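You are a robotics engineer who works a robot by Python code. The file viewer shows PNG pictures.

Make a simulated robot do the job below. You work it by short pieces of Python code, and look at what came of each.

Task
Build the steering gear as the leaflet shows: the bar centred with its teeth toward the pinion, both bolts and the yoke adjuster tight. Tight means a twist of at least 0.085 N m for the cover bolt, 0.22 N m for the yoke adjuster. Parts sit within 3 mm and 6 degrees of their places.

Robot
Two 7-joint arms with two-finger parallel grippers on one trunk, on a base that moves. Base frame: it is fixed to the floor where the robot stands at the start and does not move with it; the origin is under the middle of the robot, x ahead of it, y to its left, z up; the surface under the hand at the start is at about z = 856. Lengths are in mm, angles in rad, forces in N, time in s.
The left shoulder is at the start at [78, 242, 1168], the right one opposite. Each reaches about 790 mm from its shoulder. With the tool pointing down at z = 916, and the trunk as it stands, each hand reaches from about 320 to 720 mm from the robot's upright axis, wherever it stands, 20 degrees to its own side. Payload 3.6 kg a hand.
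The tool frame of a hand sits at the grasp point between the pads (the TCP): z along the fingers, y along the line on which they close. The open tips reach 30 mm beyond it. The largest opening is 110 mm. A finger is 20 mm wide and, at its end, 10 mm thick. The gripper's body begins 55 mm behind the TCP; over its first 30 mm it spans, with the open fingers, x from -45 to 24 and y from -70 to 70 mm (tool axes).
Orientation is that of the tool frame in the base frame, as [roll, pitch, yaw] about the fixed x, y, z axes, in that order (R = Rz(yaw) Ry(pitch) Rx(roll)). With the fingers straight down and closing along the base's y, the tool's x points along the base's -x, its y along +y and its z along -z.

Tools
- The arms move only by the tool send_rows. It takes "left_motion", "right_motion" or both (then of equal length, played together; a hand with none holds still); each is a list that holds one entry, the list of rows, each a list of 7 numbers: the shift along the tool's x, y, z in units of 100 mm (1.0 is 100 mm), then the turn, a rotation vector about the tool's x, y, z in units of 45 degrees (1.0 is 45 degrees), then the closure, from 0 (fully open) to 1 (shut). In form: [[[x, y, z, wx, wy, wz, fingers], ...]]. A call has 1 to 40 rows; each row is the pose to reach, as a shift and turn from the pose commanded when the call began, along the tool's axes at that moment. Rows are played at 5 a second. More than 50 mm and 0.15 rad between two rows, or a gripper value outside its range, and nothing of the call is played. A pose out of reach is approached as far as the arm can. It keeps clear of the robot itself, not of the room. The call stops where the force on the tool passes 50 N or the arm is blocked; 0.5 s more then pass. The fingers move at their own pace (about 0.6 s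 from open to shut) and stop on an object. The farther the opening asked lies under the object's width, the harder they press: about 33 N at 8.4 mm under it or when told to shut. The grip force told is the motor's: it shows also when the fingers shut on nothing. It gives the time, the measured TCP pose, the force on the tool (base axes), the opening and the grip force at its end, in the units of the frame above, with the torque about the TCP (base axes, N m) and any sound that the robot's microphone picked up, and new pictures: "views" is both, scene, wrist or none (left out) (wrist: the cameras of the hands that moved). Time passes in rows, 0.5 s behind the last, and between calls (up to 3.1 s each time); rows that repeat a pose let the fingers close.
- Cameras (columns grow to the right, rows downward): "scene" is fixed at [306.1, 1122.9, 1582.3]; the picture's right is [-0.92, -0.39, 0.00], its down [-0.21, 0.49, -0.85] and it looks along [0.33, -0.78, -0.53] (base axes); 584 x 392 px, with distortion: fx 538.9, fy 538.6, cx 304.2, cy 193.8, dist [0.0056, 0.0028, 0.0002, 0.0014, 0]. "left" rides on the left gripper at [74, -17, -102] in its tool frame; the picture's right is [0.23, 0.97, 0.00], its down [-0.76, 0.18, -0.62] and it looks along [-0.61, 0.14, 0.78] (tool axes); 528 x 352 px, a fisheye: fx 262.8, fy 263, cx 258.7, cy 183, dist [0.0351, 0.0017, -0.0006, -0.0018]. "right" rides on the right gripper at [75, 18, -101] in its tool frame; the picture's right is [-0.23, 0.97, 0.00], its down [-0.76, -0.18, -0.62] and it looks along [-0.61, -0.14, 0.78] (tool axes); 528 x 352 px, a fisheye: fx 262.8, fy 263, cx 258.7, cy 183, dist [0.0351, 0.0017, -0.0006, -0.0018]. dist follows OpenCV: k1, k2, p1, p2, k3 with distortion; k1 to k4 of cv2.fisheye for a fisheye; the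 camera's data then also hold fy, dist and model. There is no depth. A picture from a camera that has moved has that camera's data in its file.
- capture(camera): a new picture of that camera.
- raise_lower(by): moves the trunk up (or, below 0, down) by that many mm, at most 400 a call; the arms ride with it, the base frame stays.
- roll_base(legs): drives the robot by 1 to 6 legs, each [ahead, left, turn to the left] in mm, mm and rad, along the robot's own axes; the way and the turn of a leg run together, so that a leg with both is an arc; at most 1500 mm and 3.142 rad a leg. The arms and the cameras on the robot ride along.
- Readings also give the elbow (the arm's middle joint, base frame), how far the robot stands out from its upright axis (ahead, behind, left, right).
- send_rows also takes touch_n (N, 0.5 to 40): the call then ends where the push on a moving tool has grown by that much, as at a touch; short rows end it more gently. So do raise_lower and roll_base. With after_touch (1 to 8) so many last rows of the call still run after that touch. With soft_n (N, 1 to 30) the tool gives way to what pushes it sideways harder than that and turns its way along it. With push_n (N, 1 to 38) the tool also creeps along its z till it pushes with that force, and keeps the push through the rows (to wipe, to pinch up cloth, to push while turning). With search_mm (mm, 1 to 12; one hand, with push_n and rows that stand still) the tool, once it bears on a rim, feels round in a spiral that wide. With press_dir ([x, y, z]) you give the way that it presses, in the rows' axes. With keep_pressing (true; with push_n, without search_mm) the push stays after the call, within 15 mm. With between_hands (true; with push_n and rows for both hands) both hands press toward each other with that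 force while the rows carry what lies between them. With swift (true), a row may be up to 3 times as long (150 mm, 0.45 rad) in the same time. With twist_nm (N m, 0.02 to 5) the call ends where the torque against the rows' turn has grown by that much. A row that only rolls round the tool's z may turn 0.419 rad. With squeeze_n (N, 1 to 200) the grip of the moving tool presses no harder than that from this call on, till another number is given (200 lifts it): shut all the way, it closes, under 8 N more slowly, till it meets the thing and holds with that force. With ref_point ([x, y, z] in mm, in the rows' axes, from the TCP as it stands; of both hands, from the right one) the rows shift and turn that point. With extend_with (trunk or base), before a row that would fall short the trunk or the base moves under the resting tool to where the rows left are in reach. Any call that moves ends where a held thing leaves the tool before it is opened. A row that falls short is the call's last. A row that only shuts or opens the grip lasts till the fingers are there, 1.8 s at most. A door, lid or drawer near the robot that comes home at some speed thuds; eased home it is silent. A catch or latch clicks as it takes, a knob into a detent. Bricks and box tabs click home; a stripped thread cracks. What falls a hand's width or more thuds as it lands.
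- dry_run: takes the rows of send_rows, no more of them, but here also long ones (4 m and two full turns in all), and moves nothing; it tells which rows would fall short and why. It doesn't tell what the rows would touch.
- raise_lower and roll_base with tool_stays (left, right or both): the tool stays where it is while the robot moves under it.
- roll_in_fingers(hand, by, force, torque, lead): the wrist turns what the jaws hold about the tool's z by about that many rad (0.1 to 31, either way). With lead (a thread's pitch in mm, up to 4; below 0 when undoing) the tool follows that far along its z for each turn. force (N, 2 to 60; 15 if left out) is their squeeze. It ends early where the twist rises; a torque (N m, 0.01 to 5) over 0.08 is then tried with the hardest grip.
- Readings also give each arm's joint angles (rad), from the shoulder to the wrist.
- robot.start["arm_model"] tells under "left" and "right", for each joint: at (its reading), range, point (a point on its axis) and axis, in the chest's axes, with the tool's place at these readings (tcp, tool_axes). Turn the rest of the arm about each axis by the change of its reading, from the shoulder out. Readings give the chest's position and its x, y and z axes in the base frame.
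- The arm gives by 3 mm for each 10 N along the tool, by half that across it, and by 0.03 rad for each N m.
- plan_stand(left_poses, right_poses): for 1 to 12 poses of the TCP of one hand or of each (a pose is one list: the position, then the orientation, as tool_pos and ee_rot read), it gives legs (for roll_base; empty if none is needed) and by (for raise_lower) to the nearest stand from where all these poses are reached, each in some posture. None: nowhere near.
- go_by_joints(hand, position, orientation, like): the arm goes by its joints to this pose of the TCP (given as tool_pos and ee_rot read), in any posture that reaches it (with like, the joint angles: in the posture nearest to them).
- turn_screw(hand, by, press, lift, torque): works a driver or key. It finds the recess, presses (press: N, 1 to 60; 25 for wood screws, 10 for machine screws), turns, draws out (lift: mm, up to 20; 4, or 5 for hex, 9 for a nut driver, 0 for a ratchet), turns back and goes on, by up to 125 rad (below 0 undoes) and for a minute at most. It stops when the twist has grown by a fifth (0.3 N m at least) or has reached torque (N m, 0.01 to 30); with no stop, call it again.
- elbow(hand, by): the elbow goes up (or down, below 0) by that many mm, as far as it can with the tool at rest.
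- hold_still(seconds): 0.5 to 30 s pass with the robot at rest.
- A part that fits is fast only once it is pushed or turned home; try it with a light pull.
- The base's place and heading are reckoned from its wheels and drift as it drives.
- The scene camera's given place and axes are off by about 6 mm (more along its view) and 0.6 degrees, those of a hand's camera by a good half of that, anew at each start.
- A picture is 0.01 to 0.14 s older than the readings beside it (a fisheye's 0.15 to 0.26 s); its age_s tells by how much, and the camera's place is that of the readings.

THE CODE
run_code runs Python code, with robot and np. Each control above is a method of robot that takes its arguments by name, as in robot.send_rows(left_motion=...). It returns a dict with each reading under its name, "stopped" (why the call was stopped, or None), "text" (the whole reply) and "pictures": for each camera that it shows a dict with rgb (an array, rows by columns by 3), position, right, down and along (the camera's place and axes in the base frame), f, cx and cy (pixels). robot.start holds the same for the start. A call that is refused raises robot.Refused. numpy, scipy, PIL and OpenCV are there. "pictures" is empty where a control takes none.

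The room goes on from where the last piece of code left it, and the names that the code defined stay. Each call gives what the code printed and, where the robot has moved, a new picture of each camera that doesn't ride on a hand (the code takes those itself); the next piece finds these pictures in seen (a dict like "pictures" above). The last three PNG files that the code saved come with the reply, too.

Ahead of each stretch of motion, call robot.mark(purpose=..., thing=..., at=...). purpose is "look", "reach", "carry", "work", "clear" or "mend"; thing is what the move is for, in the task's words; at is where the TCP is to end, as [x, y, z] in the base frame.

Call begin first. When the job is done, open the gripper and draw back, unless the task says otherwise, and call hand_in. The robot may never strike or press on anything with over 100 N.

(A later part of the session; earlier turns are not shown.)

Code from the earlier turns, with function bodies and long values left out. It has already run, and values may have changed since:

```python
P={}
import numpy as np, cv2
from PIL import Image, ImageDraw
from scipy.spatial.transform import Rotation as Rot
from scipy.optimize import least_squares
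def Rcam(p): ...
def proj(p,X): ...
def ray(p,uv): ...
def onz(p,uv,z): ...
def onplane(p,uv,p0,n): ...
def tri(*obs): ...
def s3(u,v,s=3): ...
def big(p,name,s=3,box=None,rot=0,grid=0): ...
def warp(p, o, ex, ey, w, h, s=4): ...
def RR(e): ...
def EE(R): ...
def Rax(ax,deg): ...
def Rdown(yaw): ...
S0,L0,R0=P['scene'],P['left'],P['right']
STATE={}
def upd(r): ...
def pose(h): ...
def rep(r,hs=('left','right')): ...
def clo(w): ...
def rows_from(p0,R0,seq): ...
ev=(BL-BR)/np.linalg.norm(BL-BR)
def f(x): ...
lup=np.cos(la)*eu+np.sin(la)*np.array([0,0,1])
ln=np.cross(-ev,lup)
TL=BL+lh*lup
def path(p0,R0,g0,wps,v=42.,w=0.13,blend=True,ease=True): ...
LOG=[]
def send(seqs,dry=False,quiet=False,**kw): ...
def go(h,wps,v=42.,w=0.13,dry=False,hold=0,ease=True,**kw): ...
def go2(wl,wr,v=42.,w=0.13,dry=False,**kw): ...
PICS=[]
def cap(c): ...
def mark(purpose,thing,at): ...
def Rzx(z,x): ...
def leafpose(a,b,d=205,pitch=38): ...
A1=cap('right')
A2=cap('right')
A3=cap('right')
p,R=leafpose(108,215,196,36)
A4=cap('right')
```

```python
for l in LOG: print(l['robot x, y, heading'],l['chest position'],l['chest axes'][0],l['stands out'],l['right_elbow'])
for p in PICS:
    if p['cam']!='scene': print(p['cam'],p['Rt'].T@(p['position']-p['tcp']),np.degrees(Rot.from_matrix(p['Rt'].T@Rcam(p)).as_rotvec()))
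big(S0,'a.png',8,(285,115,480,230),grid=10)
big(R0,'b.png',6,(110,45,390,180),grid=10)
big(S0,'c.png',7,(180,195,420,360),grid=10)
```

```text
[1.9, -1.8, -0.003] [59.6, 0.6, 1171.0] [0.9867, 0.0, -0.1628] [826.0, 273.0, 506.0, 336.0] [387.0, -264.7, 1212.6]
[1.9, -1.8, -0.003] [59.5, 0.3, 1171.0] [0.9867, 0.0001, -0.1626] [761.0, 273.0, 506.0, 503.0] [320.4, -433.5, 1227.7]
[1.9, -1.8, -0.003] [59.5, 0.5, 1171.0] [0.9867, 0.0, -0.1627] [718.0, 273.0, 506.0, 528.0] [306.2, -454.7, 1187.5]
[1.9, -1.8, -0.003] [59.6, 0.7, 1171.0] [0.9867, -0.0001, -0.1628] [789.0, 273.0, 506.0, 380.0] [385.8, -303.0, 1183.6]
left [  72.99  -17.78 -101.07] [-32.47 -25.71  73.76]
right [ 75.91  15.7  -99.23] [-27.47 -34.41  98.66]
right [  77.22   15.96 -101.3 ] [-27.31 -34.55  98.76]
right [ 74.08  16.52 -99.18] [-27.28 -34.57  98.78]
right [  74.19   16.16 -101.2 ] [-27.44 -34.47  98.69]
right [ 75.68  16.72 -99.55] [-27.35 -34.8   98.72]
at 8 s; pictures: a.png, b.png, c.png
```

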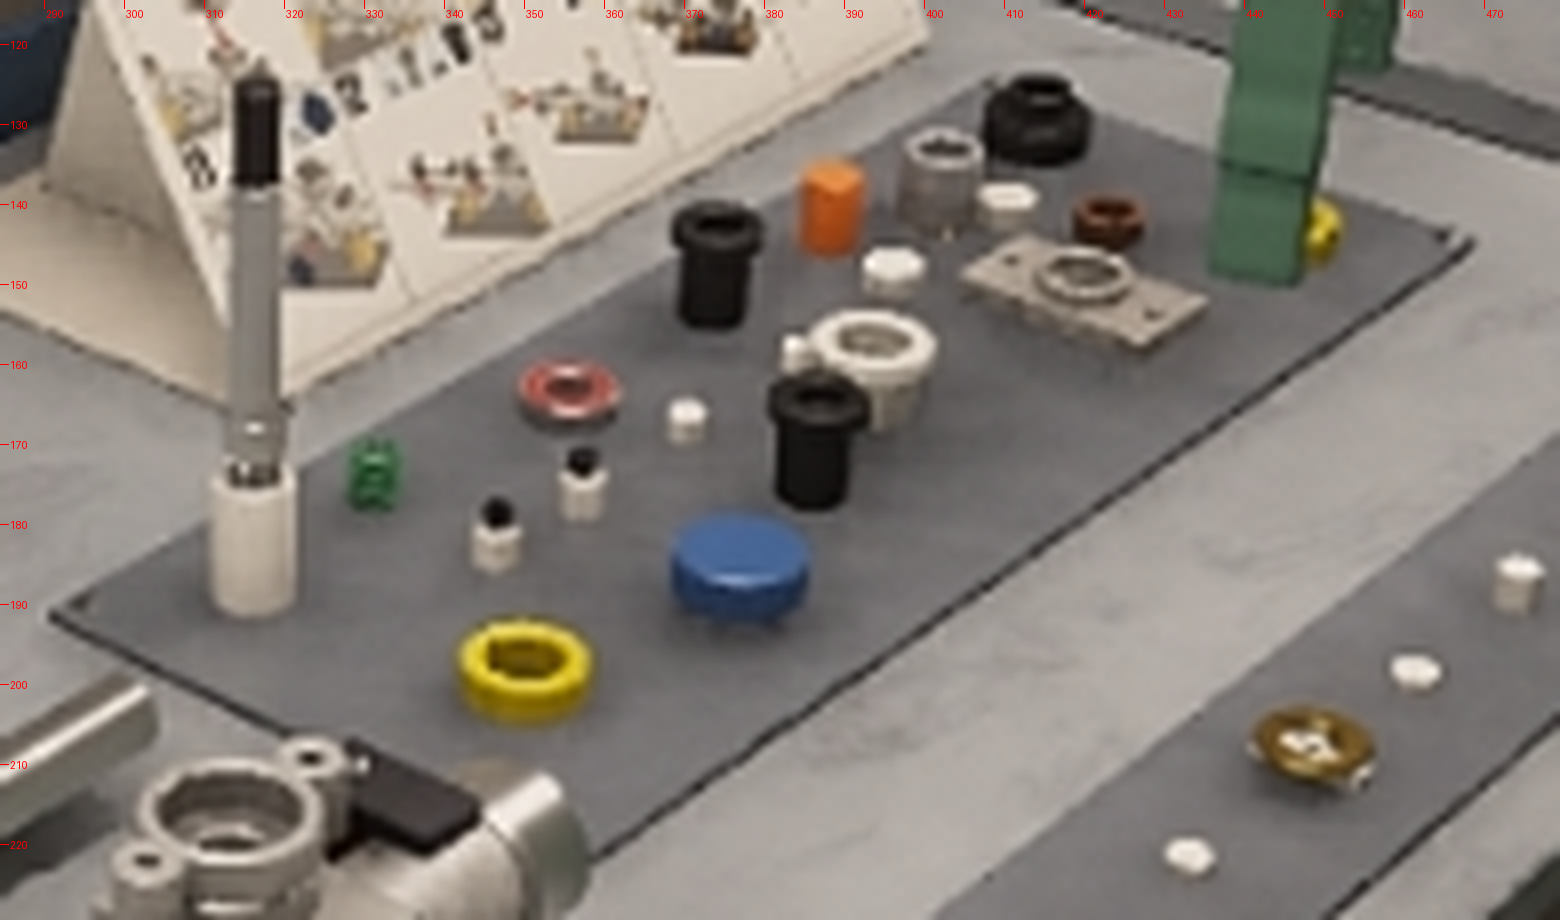

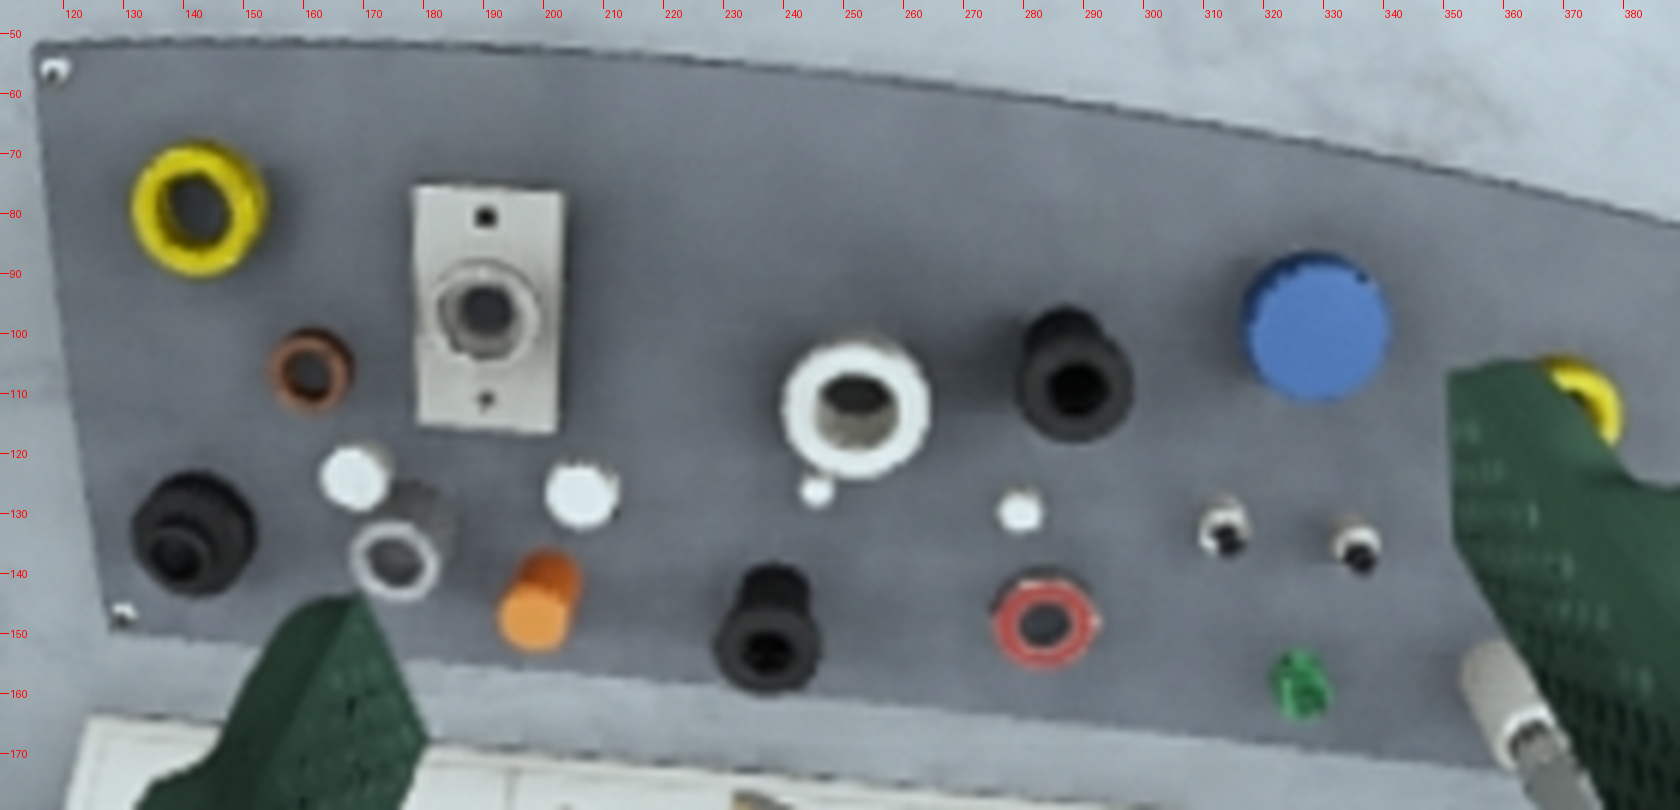

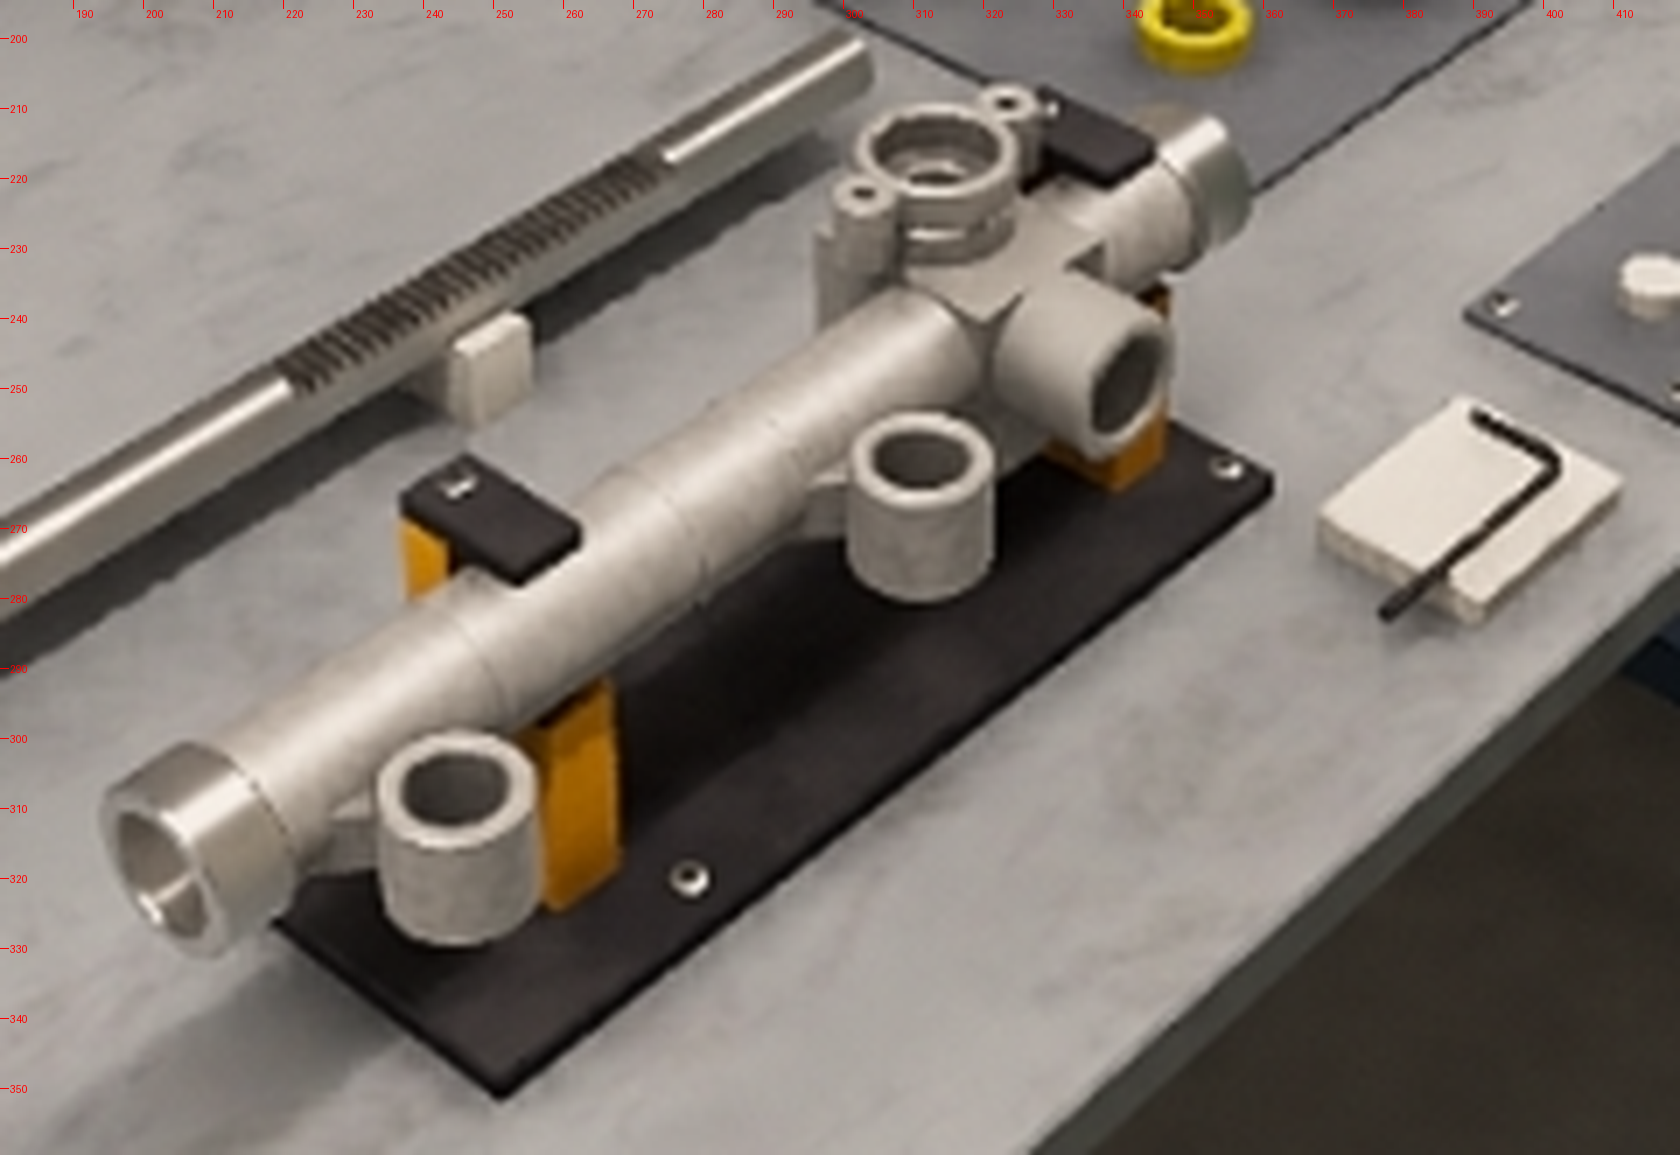

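```python
r=robot.capture(camera='right');print(r['text']);print(r['pictures']['right']['position'],A4['position'])
lib4=r'''
AM=robot.start['arm_model']
def fk(h,q,full=False):
    m=AM[h];R=np.eye(3);t=np.zeros(3);pts=[];axs=[]
    for i in range(7):
        a=np.array(m['axis'][i]);a=a/np.linalg.norm(a);p=np.array(m['point'][i])
        pts.append(R@p+t);axs.append(R@a)
        Ri=Rot.from_rotvec(a*(q[i]-m['at'][i])).as_matrix()
        t=R@(p-Ri@p)+t;R=R@Ri
    Rt=np.array(m['tool_axes']).T;u,s,vt=np.linalg.svd(Rt);Rt=u@vt
    if full: return R@np.array(m['tcp'])+t,R@Rt,np.array(pts),np.array(axs)
    return R@np.array(m['tcp'])+t,R@Rt
def chest(st=None):
    st=st or STATE
    C=np.array(st['chest axes']).T;u,s,vt=np.linalg.svd(C)
    return np.array(st['chest position']),u@vt
def fkb(h,st=None):
    st=st or STATE
    c,C=chest(st);p,R=fk(h,st[h+'_joint angles']);return C@p+c,C@R
'''
open('lib4.py','w').write(lib4);exec(lib4)
for l,A in zip([robot.start]+LOG,[R0,A1,A2,A3,A4]):
    p,R=fkb('right',l)
    Rm=RR(l['right_ee_rot'])
    print('fk-meas',p-l['right_tool_pos'],np.degrees(Rot.from_matrix(R@Rm.T).as_rotvec()),' cam in fk',R.T@(A['position']-p),np.degrees(Rot.from_matrix(R.T@Rcam(A)).as_rotvec()))
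    print('     left',l['left_tool_pos'],l['left_ee_rot'],l['left_joint angles'])
```

```text
taken
[ 636.1 -156.1 1020.8] [ 636.1 -156.1 1020.8]
fk-meas [-0.31  0.31  0.43] [-0.   -0.09  0.04]  cam in fk [ 75.43  15.44 -98.92] [-27.39 -34.36  98.7 ]
     left [409.5, 190.6, 1176.4] [3.142, 0.001, 3.141] [2.379, 0.78, -1.703, 1.934, 2.841, -2.121, 1.89]
fk-meas [-0.5   0.78  0.46] [-0.09 -0.04 -0.03]  cam in fk [  76.8    15.31 -100.58] [-27.3  -34.45  98.82]
     left [409.8, 190.5, 1176.4] [3.142, -0.001, -3.14] [2.379, 0.78, -1.703, 1.932, 2.843, -2.121, 1.89]
fk-meas [ 0.31 -0.34  0.9 ] [-0.    0.07 -0.12]  cam in fk [ 75.09  16.46 -98.67] [-27.42 -34.51  98.74]
     left [409.6, 190.3, 1176.5] [3.142, -0.001, -3.14] [2.379, 0.78, -1.703, 1.932, 2.843, -2.121, 1.89]
fk-meas [-0.12  0.76  0.81] [0.02 0.08 0.02]  cam in fk [  74.49   15.52 -100.21] [-27.5  -34.53  98.7 ]
     left [409.7, 190.4, 1176.5] [3.142, -0.001, -3.14] [2.379, 0.78, -1.703, 1.932, 2.841, -2.121, 1.89]
fk-meas [0.64 1.89 0.54] [-0.09  0.   -0.06]  cam in fk [ 75.89  14.54 -99.14] [-27.39 -34.69  98.76]
     left [409.7, 190.5, 1176.5] [3.142, -0.001, 3.141] [2.379, 0.78, -1.705, 1.932, 2.843, -2.121, 1.89]
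at 8 s; pictures: none, as the robot has not moved
```

```python
def gmask(cam):
    m=np.zeros((352,528),np.uint8)
    if cam=='right':
        poly=[(0,0),(528,0),(528,352),(500,352),(498,300),(460,232),(460,195),(440,175),(398,122),(378,100),(348,103),(348,138),(378,188),(165,220),(184,166),(170,140),(155,145),(140,170),(130,175),(105,226),(92,230),(75,280),(50,352),(0,352)]
    else:
        poly=[(0,0),(528,0),(528,352),(482,352),(470,305),(445,255),(430,248),(400,182),(388,178),(368,146),(354,146),(342,175),(370,252),(240,238),(120,212),(160,142),(160,104),(140,104),(120,126),(102,130),(55,188),(40,190),(12,242),(22,278),(0,295)]
    cv2.fillPoly(m,[np.array(poly,np.int32)],255)
    yy,xx=np.mgrid[:352,:528];m[np.hypot(xx-258.7,yy-183)>292]=0
    return cv2.erode(m,np.ones((5,5),np.uint8))
sift=cv2.SIFT_create(contrastThreshold=0.02,enable_precise_upscale=True)
def feats(p):
    if 'kp' not in p:
        g=cv2.cvtColor(p['rgb'],cv2.COLOR_RGB2GRAY)
        k,d=sift.detectAndCompute(g,gmask(p['cam']))
        p['kp']=np.array([x.pt for x in k]);p['de']=d
    return p['kp'],p['de']
def match(a,b,tol=0.02):
    ka,da=feats(a);kb,db=feats(b)
    ms=cv2.BFMatcher().knnMatch(da,db,k=2)
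    out=[]
    for m,n in ms:
        if m.distance<0.75*n.distance:
            ua,ub=ka[m.queryIdx],kb[m.trainIdx]
            ra,rb=ray(a,ua)[0],ray(b,ub)[0];t=b['position']-a['position'];n_=np.cross(t,ra);n_/=np.linalg.norm(n_)
            if abs(n_@rb)<tol: out.append((ua,ub))
    return out
RP=[R0,A1,A2,A3,A4]
M={}
for i in range(5):
    for j in range(i+1,5):
        M[i,j]=match(RP[i],RP[j]);print(i,j,len(M[i,j]))
big(R0,'a.png',10,(100,130,200,240),grid=10);big(R0,'b.png',10,(335,90,445,200),grid=10)
```

```text
0 1 0
0 2 4
0 3 3
0 4 0
1 2 92
1 3 30
1 4 63
2 3 42
2 4 12
3 4 53
at 8 s; pictures: a.png, b.png
```

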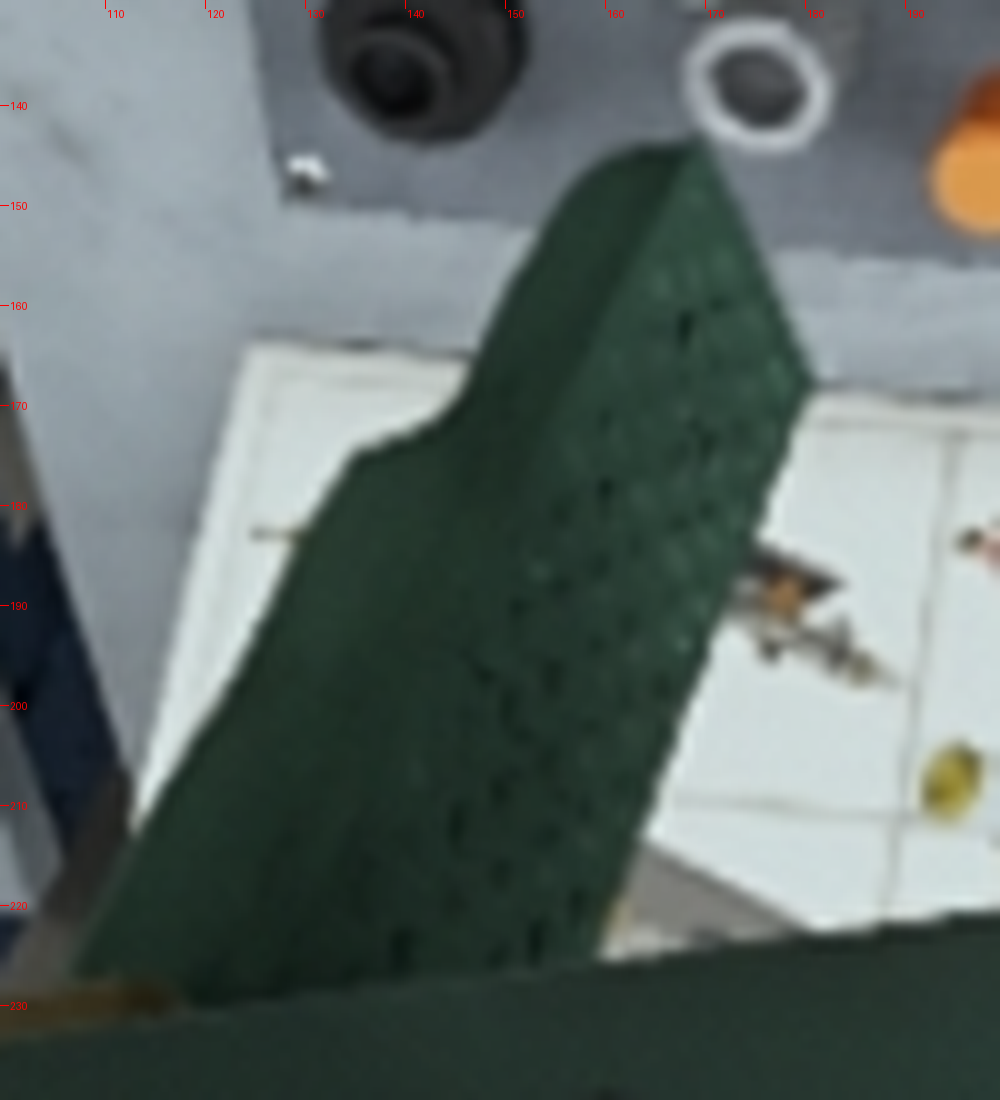

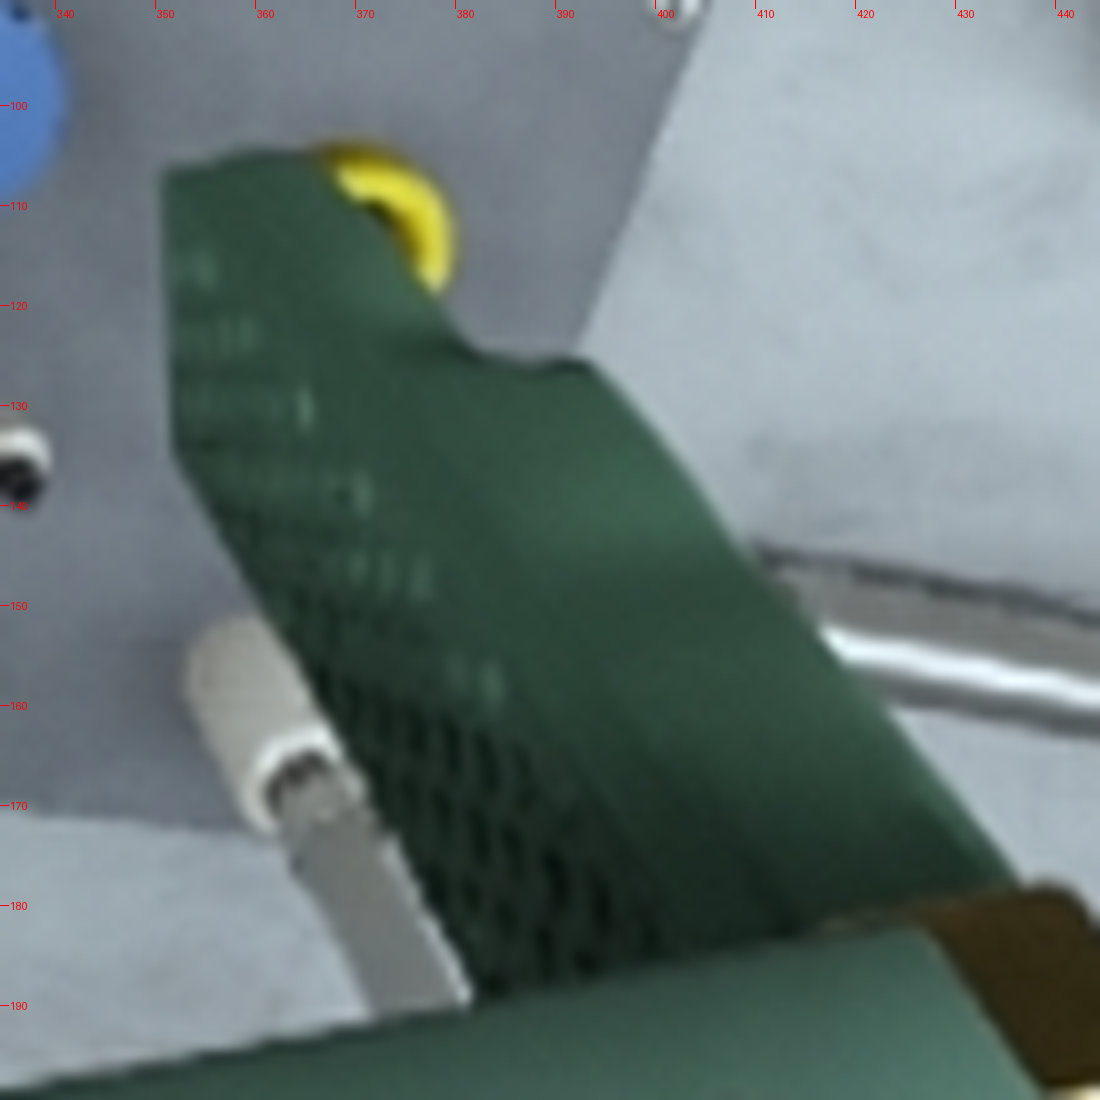

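```python
RAW={c:dict(P[c]) for c in P}
def mount_raw(p): return p['Rt'].T@(p['position']-p['tcp']), p['Rt'].T@Rcam(p)
MT0={}
ts=[mount_raw(p) for p in RP]
MT0['right']=(np.mean([t for t,_ in ts],0),Rot.from_matrix([R for _,R in ts]).mean().as_matrix())
MT0['left']=(np.array([73.7,-17.2,-101.3]),mount_raw(L0)[1])
def mkcam(p,pos,R):
    q={k:p[k] for k in('f','fy','cx','cy','dist','model','rgb')};q.update(position=pos,right=R[:,0],down=R[:,1],along=R[:,2]);return q
ct=mkcam(R0,*MT0['right'])
tips=np.array([[10,-55,30],[-10,-55,30],[10,55,30],[-10,55,30.]])
tipR=np.array([[169.8,143.0],[181.0,168.0],[350.6,106.0],[351.7,134.8]])
print(proj(ct,tips)-tipR)
print(onplane(ct,tipR[:2],[0,-55,0],[0,1,0]),onplane(ct,tipR[2:],[0,55,0],[0,1,0]))
def cams(x):
    t=MT0['right'][0]+x[:3];R=Rot.from_rotvec(x[3:6]*1e-3).as_matrix()@MT0['right'][1]
    out=[]
    for i,p in enumerate(RP):
        e=x[6+6*i:12+6*i];Rt=Rot.from_rotvec(e[3:]*1e-3).as_matrix()@p['Rt']
        out.append(mkcam(p,p['tcp']+e[:3]+Rt@t,Rt@R))
    return out,mkcam(R0,t,R)
def epi(a,b,ua,ub):
    ra,rb=ray(a,ua),ray(b,ub);t=b['position']-a['position'];t=t/np.linalg.norm(t)
    n=np.cross(t,ra);m=np.cross(t,rb)
    return (n*rb).sum(1)/np.sqrt((n*n).sum(1)+(m*m).sum(1))*263
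def res(x,wt):
    cs,ct=cams(x);o=[]
    for (i,j),m in M.items():
        if len(m)>5:
            m=np.array(m);e=epi(cs[i],cs[j],m[:,0],m[:,1])/0.25;o.append(np.sign(e)*np.sqrt(4*np.log1p(e*e/4)))
    o.append(x[:3]/3);o.append(x[3:6]/6);o.append((x[6:].reshape(-1,6)/[.2,.2,.2,1,1,1]).ravel())
    o.append(wt*(proj(ct,tips)-tipR).ravel()/0.5)
    return np.concatenate(o)
for wt in (0,1):
    s=least_squares(res,np.zeros(36),args=(wt,));cov=np.linalg.inv(s.jac.T@s.jac)
    print(wt,s.x[:6],np.sqrt(np.diag(cov))[:6],s.cost,len(s.fun));print(s.x[6:].reshape(-1,6));print(proj(cams(s.x)[1],tips)-tipR)
big(L0,'a.png',10,(70,95,180,205),grid=10);big(L0,'b.png',10,(330,140,440,250),grid=10)
```

```text
[[-1.69  8.94]
 [-0.24  9.68]
 [ 3.85  7.74]
 [ 3.84  9.48]]
[[ 12.25 -55.    36.96]
 [ -6.71 -55.    36.18]] [[11.79 55.   36.95]
 [-7.77 55.   37.74]]
0 [-1.26 -0.87  5.11  2.27 -0.25  4.13] [2.92 3.   2.76 1.39 2.31 1.15] 369.7861012894058 336
[[-0.   -0.   -0.   -0.   -0.   -0.  ]
 [ 0.02  0.48  0.54  1.26 -0.47  1.12]
 [ 0.68  0.93 -0.15  0.78 -0.82 -1.6 ]
 [-0.94 -0.58 -0.69  0.27  2.14  1.39]
 [ 0.24 -0.83  0.3  -2.27 -0.9  -0.95]]
[[-2.58 11.49]
 [-0.54 12.8 ]
 [ 9.17  8.82]
 [ 8.91 11.47]]
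1 [-2.14  0.81 -6.4   2.58 -2.89  3.42] [0.36 0.3  0.43 1.37 1.97 1.08] 383.62241390352654 336
[[-0.   -0.   -0.    0.   -0.   -0.  ]
 [ 0.03  0.46  0.62  1.28 -0.56  1.03]
 [ 0.77  1.03  0.01  0.94 -0.96 -1.76]
 [-0.95 -0.56 -0.8   0.37  2.08  1.43]
 [ 0.15 -0.92  0.17 -2.02 -0.73 -1.03]]
[[-0.46  0.19]
 [ 0.57  0.69]
 [-0.25 -1.03]
 [ 0.27  0.36]]
at 8 s; pictures: a.png, b.png
```

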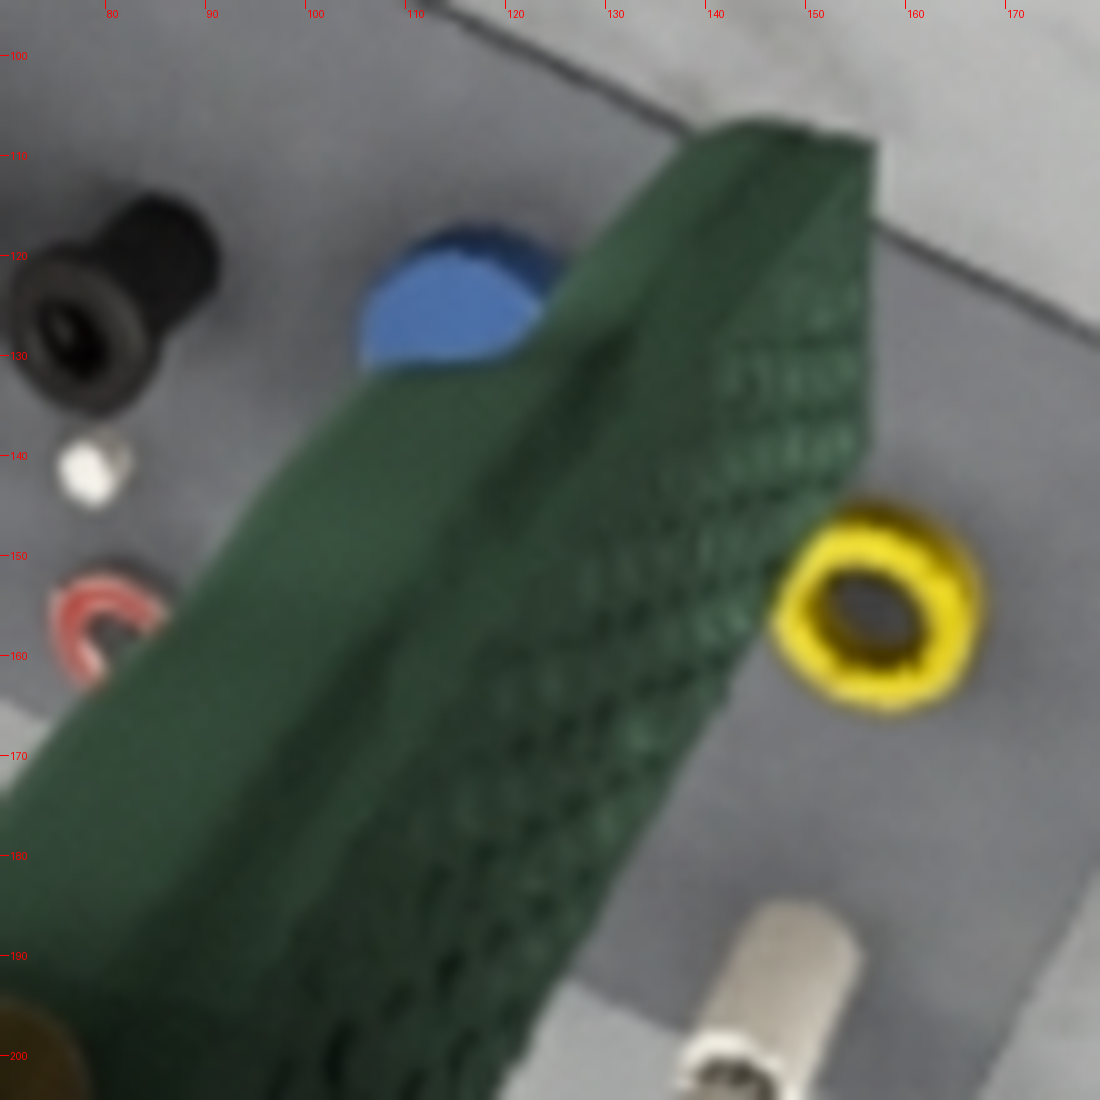

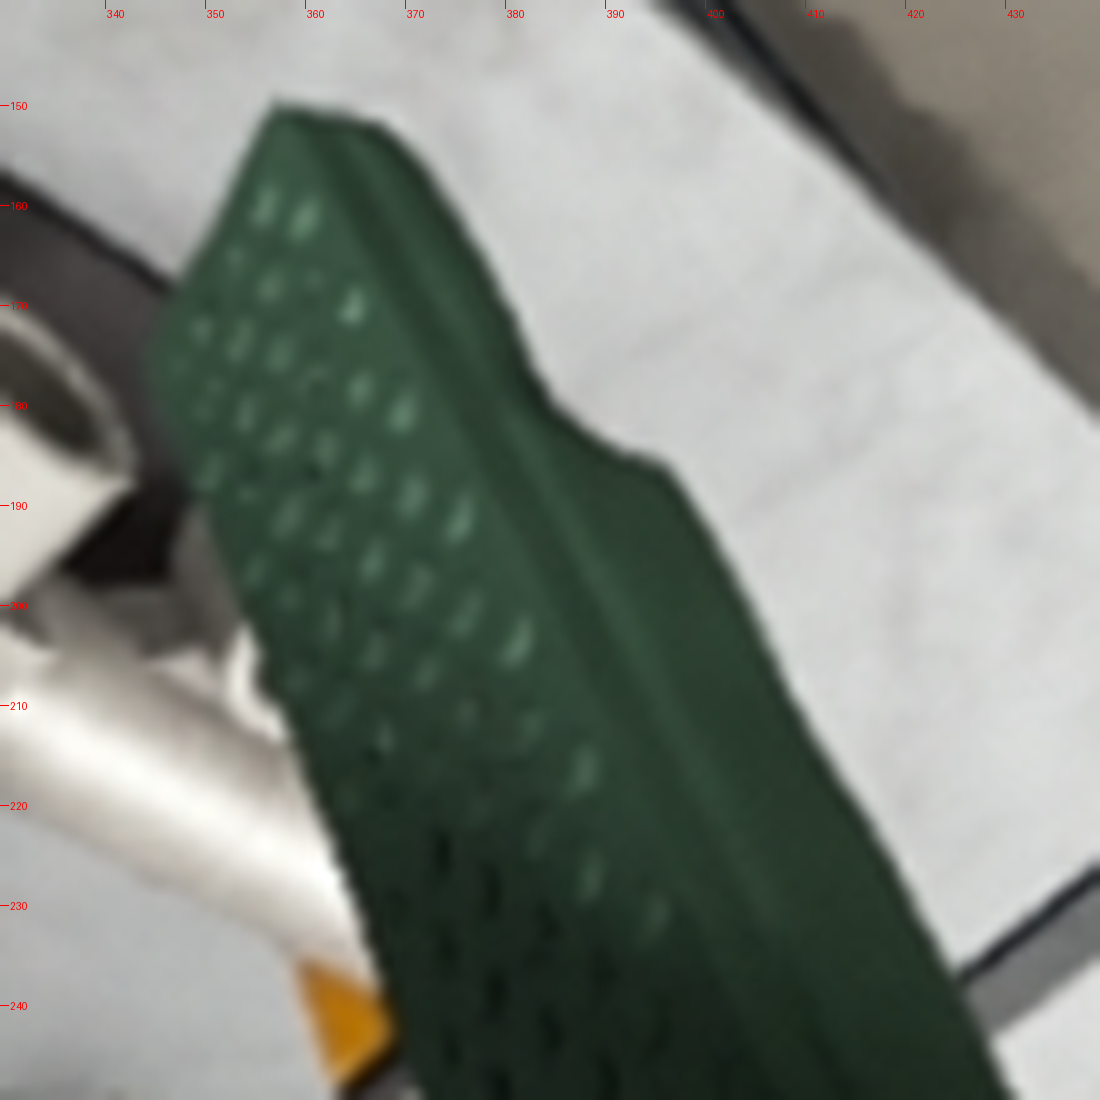

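```python
xr=s.x[:6].copy()
tipL=np.array([[157.0,108.5],[156.5,139.5],[356.8,149.3],[343.7,175.0]])
ct=mkcam(L0,*MT0['left']);print(proj(ct,tips)-tipL)
print(onplane(ct,tipL[:2],[0,-55,0],[0,1,0]),onplane(ct,tipL[2:],[0,55,0],[0,1,0]))
def f(x):
    ct=mkcam(L0,MT0['left'][0]+x[:3],Rot.from_rotvec(x[3:]*1e-3).as_matrix()@MT0['left'][1])
    return np.r_[(proj(ct,tips)-tipL).ravel()/.5,x[:3]/3,x[3:]/5]
sl=least_squares(f,np.zeros(6));print(sl.x,sl.fun);xl=sl.x
# finger outline in tool frame
ct=mkcam(R0,MT0['right'][0]+xr[:3],Rot.from_rotvec(xr[3:]*1e-3).as_matrix()@MT0['right'][1])
out=np.array([[169.8,143],[163,144],[158,147.5],[153,153],[146,168],[143,172],[135,175],[125,193],[112,213],[106,227],[159,153],[147,184],[128,222]])
print(onplane(ct,out,[10,0,0],[1,0,0]))
out=np.array([[350.6,106],[359,104],[366,105],[373,111],[381,124],[388,126],[393,125.5],[404,138],[420,158],[436,178]])
print(onplane(ct,out,[10,0,0],[1,0,0]))
print(onplane(ct,[[181,168],[170,196],[159,225]],[0,-55,0],[0,1,0]),onplane(ct,[[351.7,134.8],[365,157],[381.5,189]],[0,55,0],[0,1,0]))
```

```text
[[ 8.42  2.09]
 [ 7.55  1.82]
 [-5.6  -0.01]
 [-5.18  0.13]]
[[ 17.81 -55.    14.72]
 [ -0.33 -55.    15.32]] [[13.85 55.   23.9 ]
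 [-5.37 55.   24.12]]
[-5.09  1.96  9.14 -0.7  -3.33  3.25] [ 0.82 -1.98  0.26  2.02  0.06 -1.76 -1.27  1.93 -1.7   0.65  3.05 -0.14 -0.67  0.65]
[[ 10.   -54.71  30.1 ]
 [ 10.   -60.    31.24]
 [ 10.   -62.58  28.12]
 [ 10.   -64.11  22.37]
 [ 10.   -62.76   6.31]
 [ 10.   -63.36   2.76]
 [ 10.   -68.38   1.62]
 [ 10.   -68.2  -13.62]
 [ 10.   -69.76 -27.79]
 [ 10.   -68.83 -36.95]
 [ 10.   -59.06  20.33]
 [ 10.   -55.72  -9.83]
 [ 10.   -56.17 -35.81]]
[[ 10.    54.72  28.59]
 [ 10.    60.05  29.46]
 [ 10.    63.32  26.72]
 [ 10.    64.22  18.02]
 [ 10.    62.7    2.96]
 [ 10.    65.2    0.02]
 [ 10.    67.76  -0.26]
 [ 10.    67.83 -12.4 ]
 [ 10.    67.62 -28.27]
 [ 10.    67.81 -41.28]]
[[ -9.21 -55.    29.7 ]
 [ -9.12 -55.     2.07]
 [ -8.85 -55.   -20.63]] [[-10.07  55.    30.58]
 [ -9.59  55.     5.24]
 [-10.56  55.   -19.98]]
at 8 s; pictures: none, as the robot has not moved
```

```python
lib5=r'''
PHI=np.radians(-20.7)
RW=Rax([0,0,1],-np.degrees(PHI))   # base -> table frame
U=np.array([1.,0,0]);V=np.array([0,1.,0])
PAR={};PRI={};BLK={}
STAND=0
def par(n,x,sig=None):
    PAR[n]=np.array(x,float).ravel().copy();PRI[n]=(PAR[n].copy(),np.ones(len(PAR[n]))*(1e3 if sig is None else np.array(sig,float)))
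def rv(x): return cv2.Rodrigues(np.array(x,float)*1e-3)[0]
CEN=np.array([500.,300,900])
def b2w(p,R,st=None,Q=PAR):
    d=Q['d%d'%(STAND if st is None else st)];D=rv(d[3:])
    return D@(RW@p-CEN)+CEN+d[:3],D@RW@R
def w2b(p,R=np.eye(3)):
    d=PAR['d%d'%STAND];D=rv(d[3:])
    return RW.T@(D.T@(np.array(p,float)-CEN-d[:3])+CEN),RW.T@D.T@R
def poseb(h): return np.array(STATE[h+'_tool_pos'],float),RR(STATE[h+'_ee_rot'])
def pose(h): return b2w(*poseb(h))
def mount(c,Q=PAR):
    m=Q['m'+c];t,R=MT0[c];return t+R@m[:3],R@rv(m[3:6])
def toolpose(p,Q=PAR):
    e=Q['e%d'%p['id']];t,R=b2w(p['tcp'],p['Rt'],p['st'],Q);return t+e[:3],rv(e[3:])@R
def cam(p,Q=PAR,tool=False):
    c=p['cam']
    t,R=mount(c,Q)
    if c!='scene' and not tool:
        t0,R0_=toolpose(p,Q);t=t0+R0_@t;R=R0_@R
    k=1+Q['m'+c][6]*1e-3
    return dict(f=p['f']*k,fy=p['fy']*k,cx=p['cx'],cy=p['cy'],dist=p['dist'],model=p['model'],rgb=p['rgb'],position=t,R=R)
def Rcam(p):
    if 'R' in p: return p['R']
    M=np.array([p['right'],p['down'],p['along']],float).T
    u,s,vt=np.linalg.svd(M); return u@vt
def campars(p,tool=False):
    return ['m'+p['cam']]+([] if (p['cam']=='scene' or tool) else ['d%d'%p['st'],'e%d'%p['id']])
def reg(p):
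    p['st']=STAND
    if p['cam']!='scene': par('e%d'%p['id'],np.zeros(6),[.25,.25,.25,1.2,1.2,1.2])
def cap(c):
    r=robot.capture(camera=c);p=r['pictures'][c]
    if c in('left','right'):
        p['tcp'],p['Rt']=poseb(c);p['w']=STATE[c+'_width']
    p['cam']=c;p['id']=len(PICS);PICS.append(p);reg(p);return p
def mark(purpose,thing,at): robot.mark(purpose=purpose,thing=thing,at=[float(x) for x in w2b(at)[0]])
def rob(e,k=2.): return np.sign(e)*np.sqrt(k*k*np.log1p(e*e/(k*k)))
def obs(p,name,uv,sig=0.5):
    uv=np.array(uv,float)
    BLK['o',p['id'],name]=(campars(p)+[name],lambda Q:rob((proj(cam(p,Q),Q[name][:3])[0]-uv)/sig,3))
def solve(free=None,blks=None,it=6,show=None):
    B={k:b for k,b in BLK.items() if (blks is None or blks(k))}
    if free is None: free=sorted({n for b in B.values() for n in b[0]}-{'d0'})
    fs=set(free);B={k:b for k,b in B.items() if fs&set(b[0])}
    ix={};n=0
    for k in free: ix[k]=slice(n,n+len(PAR[k]));n+=len(PAR[k])
    for _ in range(it):
        H=np.zeros((n,n));g=np.zeros(n);cost=0;cnt=0
        for k in free:
            w=1/PRI[k][1]**2;H[ix[k],ix[k]]+=np.diag(w);g[ix[k]]+=w*(PAR[k]-PRI[k][0])
        for k,(ns,fn) in B.items():
            r0=fn(PAR);cost+=r0@r0;cnt+=len(r0)
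            if len(r0)==0: continue
            J=[];I=[]
            for nm in dict.fromkeys(ns):
                if nm not in fs: continue
                for i in range(len(PAR[nm])):
                    o=PAR[nm][i];PAR[nm][i]=o+1e-3;J.append((fn(PAR)-r0)*1e3);PAR[nm][i]=o;I.append(ix[nm].start+i)
            J=np.array(J);H[np.ix_(I,I)]+=J@J.T;g[I]+=J@r0
        d=-np.linalg.solve(H,g)
        for k in free: PAR[k]+=d[ix[k]]*(0.8 if _>2 else 1)
        if np.abs(d).max()<0.02: break
    sd=np.sqrt(np.diag(np.linalg.inv(H)));SD.update({k:sd[ix[k]] for k in free})
    if show is not None:
        print('cost %.0f n %d last step %.2f'%(cost,cnt,np.abs(d).max()))
        for k in (show if show is not True else [k for k in free if k[0]!='e' or not k[1].isdigit()]): print(' ',k,PAR[k],'+-',SD.get(k))
SD={}
def basis(n):
    n=np.array(n,float);n=n/np.linalg.norm(n);a=np.cross(n,[0,0,1.]) if abs(n[2])<.9 else np.array([1.,0,0])-n*n[0]
    a/=np.linalg.norm(a);return a,np.cross(n,a)
def circ(c,n,r,N=48,a0=0,a1=360):
    a,b=basis(n);t=np.radians(np.linspace(a0,a1,N,endpoint=False)+(a1-a0)/N/2)
    return np.array(c)+r*(np.cos(t)[:,None]*a+np.sin(t)[:,None]*b)
def line(a,b,N=16): return np.linspace(np.array(a,float),np.array(b,float),N)
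def sil(C,a,b,r,side,N=16):
    a=np.array(a,float);b=np.array(b,float);ax=(b-a)/np.linalg.norm(b-a);w=C['position']-a;w=w-ax*(w@ax);d=np.linalg.norm(w);w=w/d
    o=r*(w*r/d+side*np.cross(ax,w)*np.sqrt(1-(r/d)**2));return line(a+o,b+o,N)
def arc(C,c,n,r,half=90,far=False,N=24,mid=0):
    n=np.array(n,float);n=n/np.linalg.norm(n);w=C['position']-c;w=w-n*(w@n);w/=np.linalg.norm(w)
    if far: w=-w
    t=np.radians(np.linspace(-half,half,N)+mid);return np.array(c)+r*(np.cos(t)[:,None]*w+np.sin(t)[:,None]*np.cross(n,w))
CUR={}
def curve(p,key,names,fn,tool=False,sig=0.35,thr=6,keep=None):
    CUR[p['id'],key]=dict(p=p,names=names,fn=fn,tool=tool,sig=sig,thr=thr,keep=keep)
def drop(p,key=None):
    for k in [k for k in CUR if k[0]==p['id'] and (key is None or k[1].startswith(key))]:
        CUR.pop(k);BLK.pop(('c',)+k,None)
def extract(k,w=2.0):
    c=CUR[k];p=c['p'];fn=c['fn'];tool=c['tool']
    if 'f32' not in p: p['f32']=cv2.GaussianBlur(p['rgb'].astype(np.float32),(0,0),0.5)
    C=cam(p,PAR,tool);uv=proj(C,fn(PAR,C));t=np.gradient(uv,axis=0);t/=np.linalg.norm(t,axis=1)[:,None]+1e-9;n=np.c_[-t[:,1],t[:,0]]
    s=np.arange(-w-.5,w+.51,0.125)
    G=0
    for off in(-.6,0,.6):
        S=uv[:,None,:]+s[None,:,None]*n[:,None,:]+off*t[:,None,:]
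        G=G+cv2.remap(p['f32'],S[...,0].astype(np.float32),S[...,1].astype(np.float32),cv2.INTER_CUBIC)/3
    D=np.linalg.norm(G[:,8:]-G[:,:-8],axis=2)/np.sqrt(3);ss=s[4:-4]
    j=D.argmax(1);ok=(j>0)&(j<len(ss)-1)&(D.max(1)>c['thr'])
    H_,W_=p['rgb'].shape[:2];ok&=(uv[:,0]>2)&(uv[:,0]<W_-3)&(uv[:,1]>2)&(uv[:,1]<H_-3)
    if p['cam']!='scene' and not tool:
        m=handmask(p);ii=np.clip(np.round(uv).astype(int),0,[W_-1,H_-1]);ok&=m[ii[:,1],ii[:,0]]>0
    if c['keep'] is not None: ok&=c['keep'](uv)
    wgt=np.clip(D-0.75*D.max(1,keepdims=True),0,None)*(np.abs(ss[None]-ss[j][:,None])<1.01)
    e=uv+n*((wgt*ss).sum(1)/(wgt.sum(1)+1e-9))[:,None];c['e']=e[ok];e=e[ok];n=n[ok]
    L=np.linalg.norm(np.diff(uv,axis=0),axis=1).sum()*ok.mean();sg=c['sig']*max(1,np.sqrt(ok.sum()/max(L/6,3)))
    def f(Q):
        C=cam(p,Q,tool);return rob(((proj(C,fn(Q,C)[ok])-e)*n).sum(1)/0.35,1.5)*0.35/sg if ok.any() else np.zeros(0)
    BLK[('c',)+k]=(campars(p,tool)+c['names'],f)
def handmask(p):
    if 'mask' in p: return p['mask']
    C=cam(p,PAR,True);m=np.full((352,528),255,np.uint8);w=p['w']/2
    for sg in(1,-1):
        for (z0,z1,th) in((0,31,10),(-55,3,15)):
            pts=np.array([[x,sg*(w+y),z] for x in(-10.5,10.5) for y in(0,th) for z in np.linspace(z0,z1,4)])
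            cv2.fillConvexPoly(m,cv2.convexHull(proj(C,pts).round().astype(np.int32)),0)
    poly=[(92,228),(165,221),(380,188),(436,176),(460,195),(460,232),(498,300),(500,352),(50,352),(75,280)] if p['cam']=='right' else [(12,242),(40,190),(120,210),(240,238),(370,252),(445,255),(470,305),(482,352),(0,352),(0,295)]
    cv2.fillPoly(m,[np.array(poly,np.int32)],0)
    p['mask']=cv2.erode(m,np.ones((5,5),np.uint8));return p['mask']
def fit(free,keys,ws=(3,2,1.5),show=True,only=False):
    ks=[k for k in CUR if keys(k)]
    for w in ws:
        for k in ks: extract(k,w)
        solve(free,(lambda b:b[0]=='c' and b[1:] in ks) if only else None,it=4,show=(show if w==ws[-1] else None))
def view(p,name,box=None,s=6,extra=(),tool=False,curves=True,rot=0,grid=10):
    if box is None: box=(0,0,p['rgb'].shape[1],p['rgb'].shape[0])
    box=tuple(int(b) for b in box)
    I=big(p,name,s,box,grid=grid);D=ImageDraw.Draw(I);T=lambda uv:[tuple(x) for x in (uv-box[:2]+.5)*s]
    if curves:
        for k,c in CUR.items():
            if k[0]==p['id']:
                C=cam(p,PAR,c['tool']);D.line(T(proj(C,c['fn'](PAR,C))),fill=(0,255,255))
                for x,y in T(c.get('e',np.zeros((0,2)))): D.ellipse([x-1,y-1,x+1,y+1],fill=(255,0,0))
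    for X in extra:
        uv=T(proj(cam(p,PAR,tool),X))
        if len(uv)>1: D.line(uv,fill=(255,0,255))
        else: x,y=uv[0];D.ellipse([x-3,y-3,x+3,y+3],outline=(255,0,255))
    if rot: I=I.rotate(rot,expand=True)
    I.save(name);return I
def around(p,X,r=40,tool=False,ry=None):
    uv=proj(cam(p,PAR,tool),X)[0];ry=ry or r;return (int(uv[0]-r),int(uv[1]-ry),int(uv[0]+r),int(uv[1]+ry))
def side(name,*Is):
    W=sum(i.width for i in Is);H=max(i.height for i in Is);O=Image.new('RGB',(W,H));x=0
    for i in Is: O.paste(i,(x,0));x+=i.width
    O.save(name)
'''
open('lib5.py','w').write(lib5);exec(lib5)
MT0['scene']=(RW@S0['position'],RW@Rcam(S0))
par('mscene',np.zeros(7),[6,6,12,10,10,10,3]);par('mleft',np.zeros(7),[3.5,3.5,8,6,6,6,3]);par('mright',np.zeros(7),[3.5,3.5,8,6,6,6,3])
par('d0',np.zeros(6),1e-3)
for p in PICS: reg(p)
par('tip',[10,55,30],[.4,.3,.5])
for p,tp in((R0,tipR),(L0,tipL)):
    BLK['tip',p['id']]=(['m'+p['cam'],'tip'],lambda Q,p=p,tp=tp:(proj(cam(p,Q,True),np.sign(tips)*Q['tip'])-tp).ravel()/0.6)
for (i,j),m in M.items():
    if len(m)>5:
        m=np.array(m);a,b=RP[i],RP[j]
        BLK['epi',a['id'],b['id']]=(campars(a)+campars(b),lambda Q,a=a,b=b,m=m:rob(epi(cam(a,Q),cam(b,Q),m[:,0],m[:,1])/0.35)*0.7)
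solve(show=True)
big(L0,'a.png',6,(0,0,270,190),grid=10);big(L0,'b.png',7,(190,60,400,255),grid=10);big(R0,'c.png',7,(340,0,528,190),grid=10)
```

```text
cost 232 n 308 last step 0.02
  mleft [ 0.52 -1.25 11.11 -1.02 -0.88  2.91  0.26] +- [0.93 0.88 1.05 5.73 5.62 2.9  2.99]
  mright [ 1.22  5.27 -3.49 -4.11 -3.15  1.3   0.15] +- [0.41 0.55 1.11 2.65 2.04 1.33 2.25]
  tip [ 9.51 54.95 30.14] +- [0.14 0.29 0.49]
at 8 s; pictures: a.png, b.png, c.png
```

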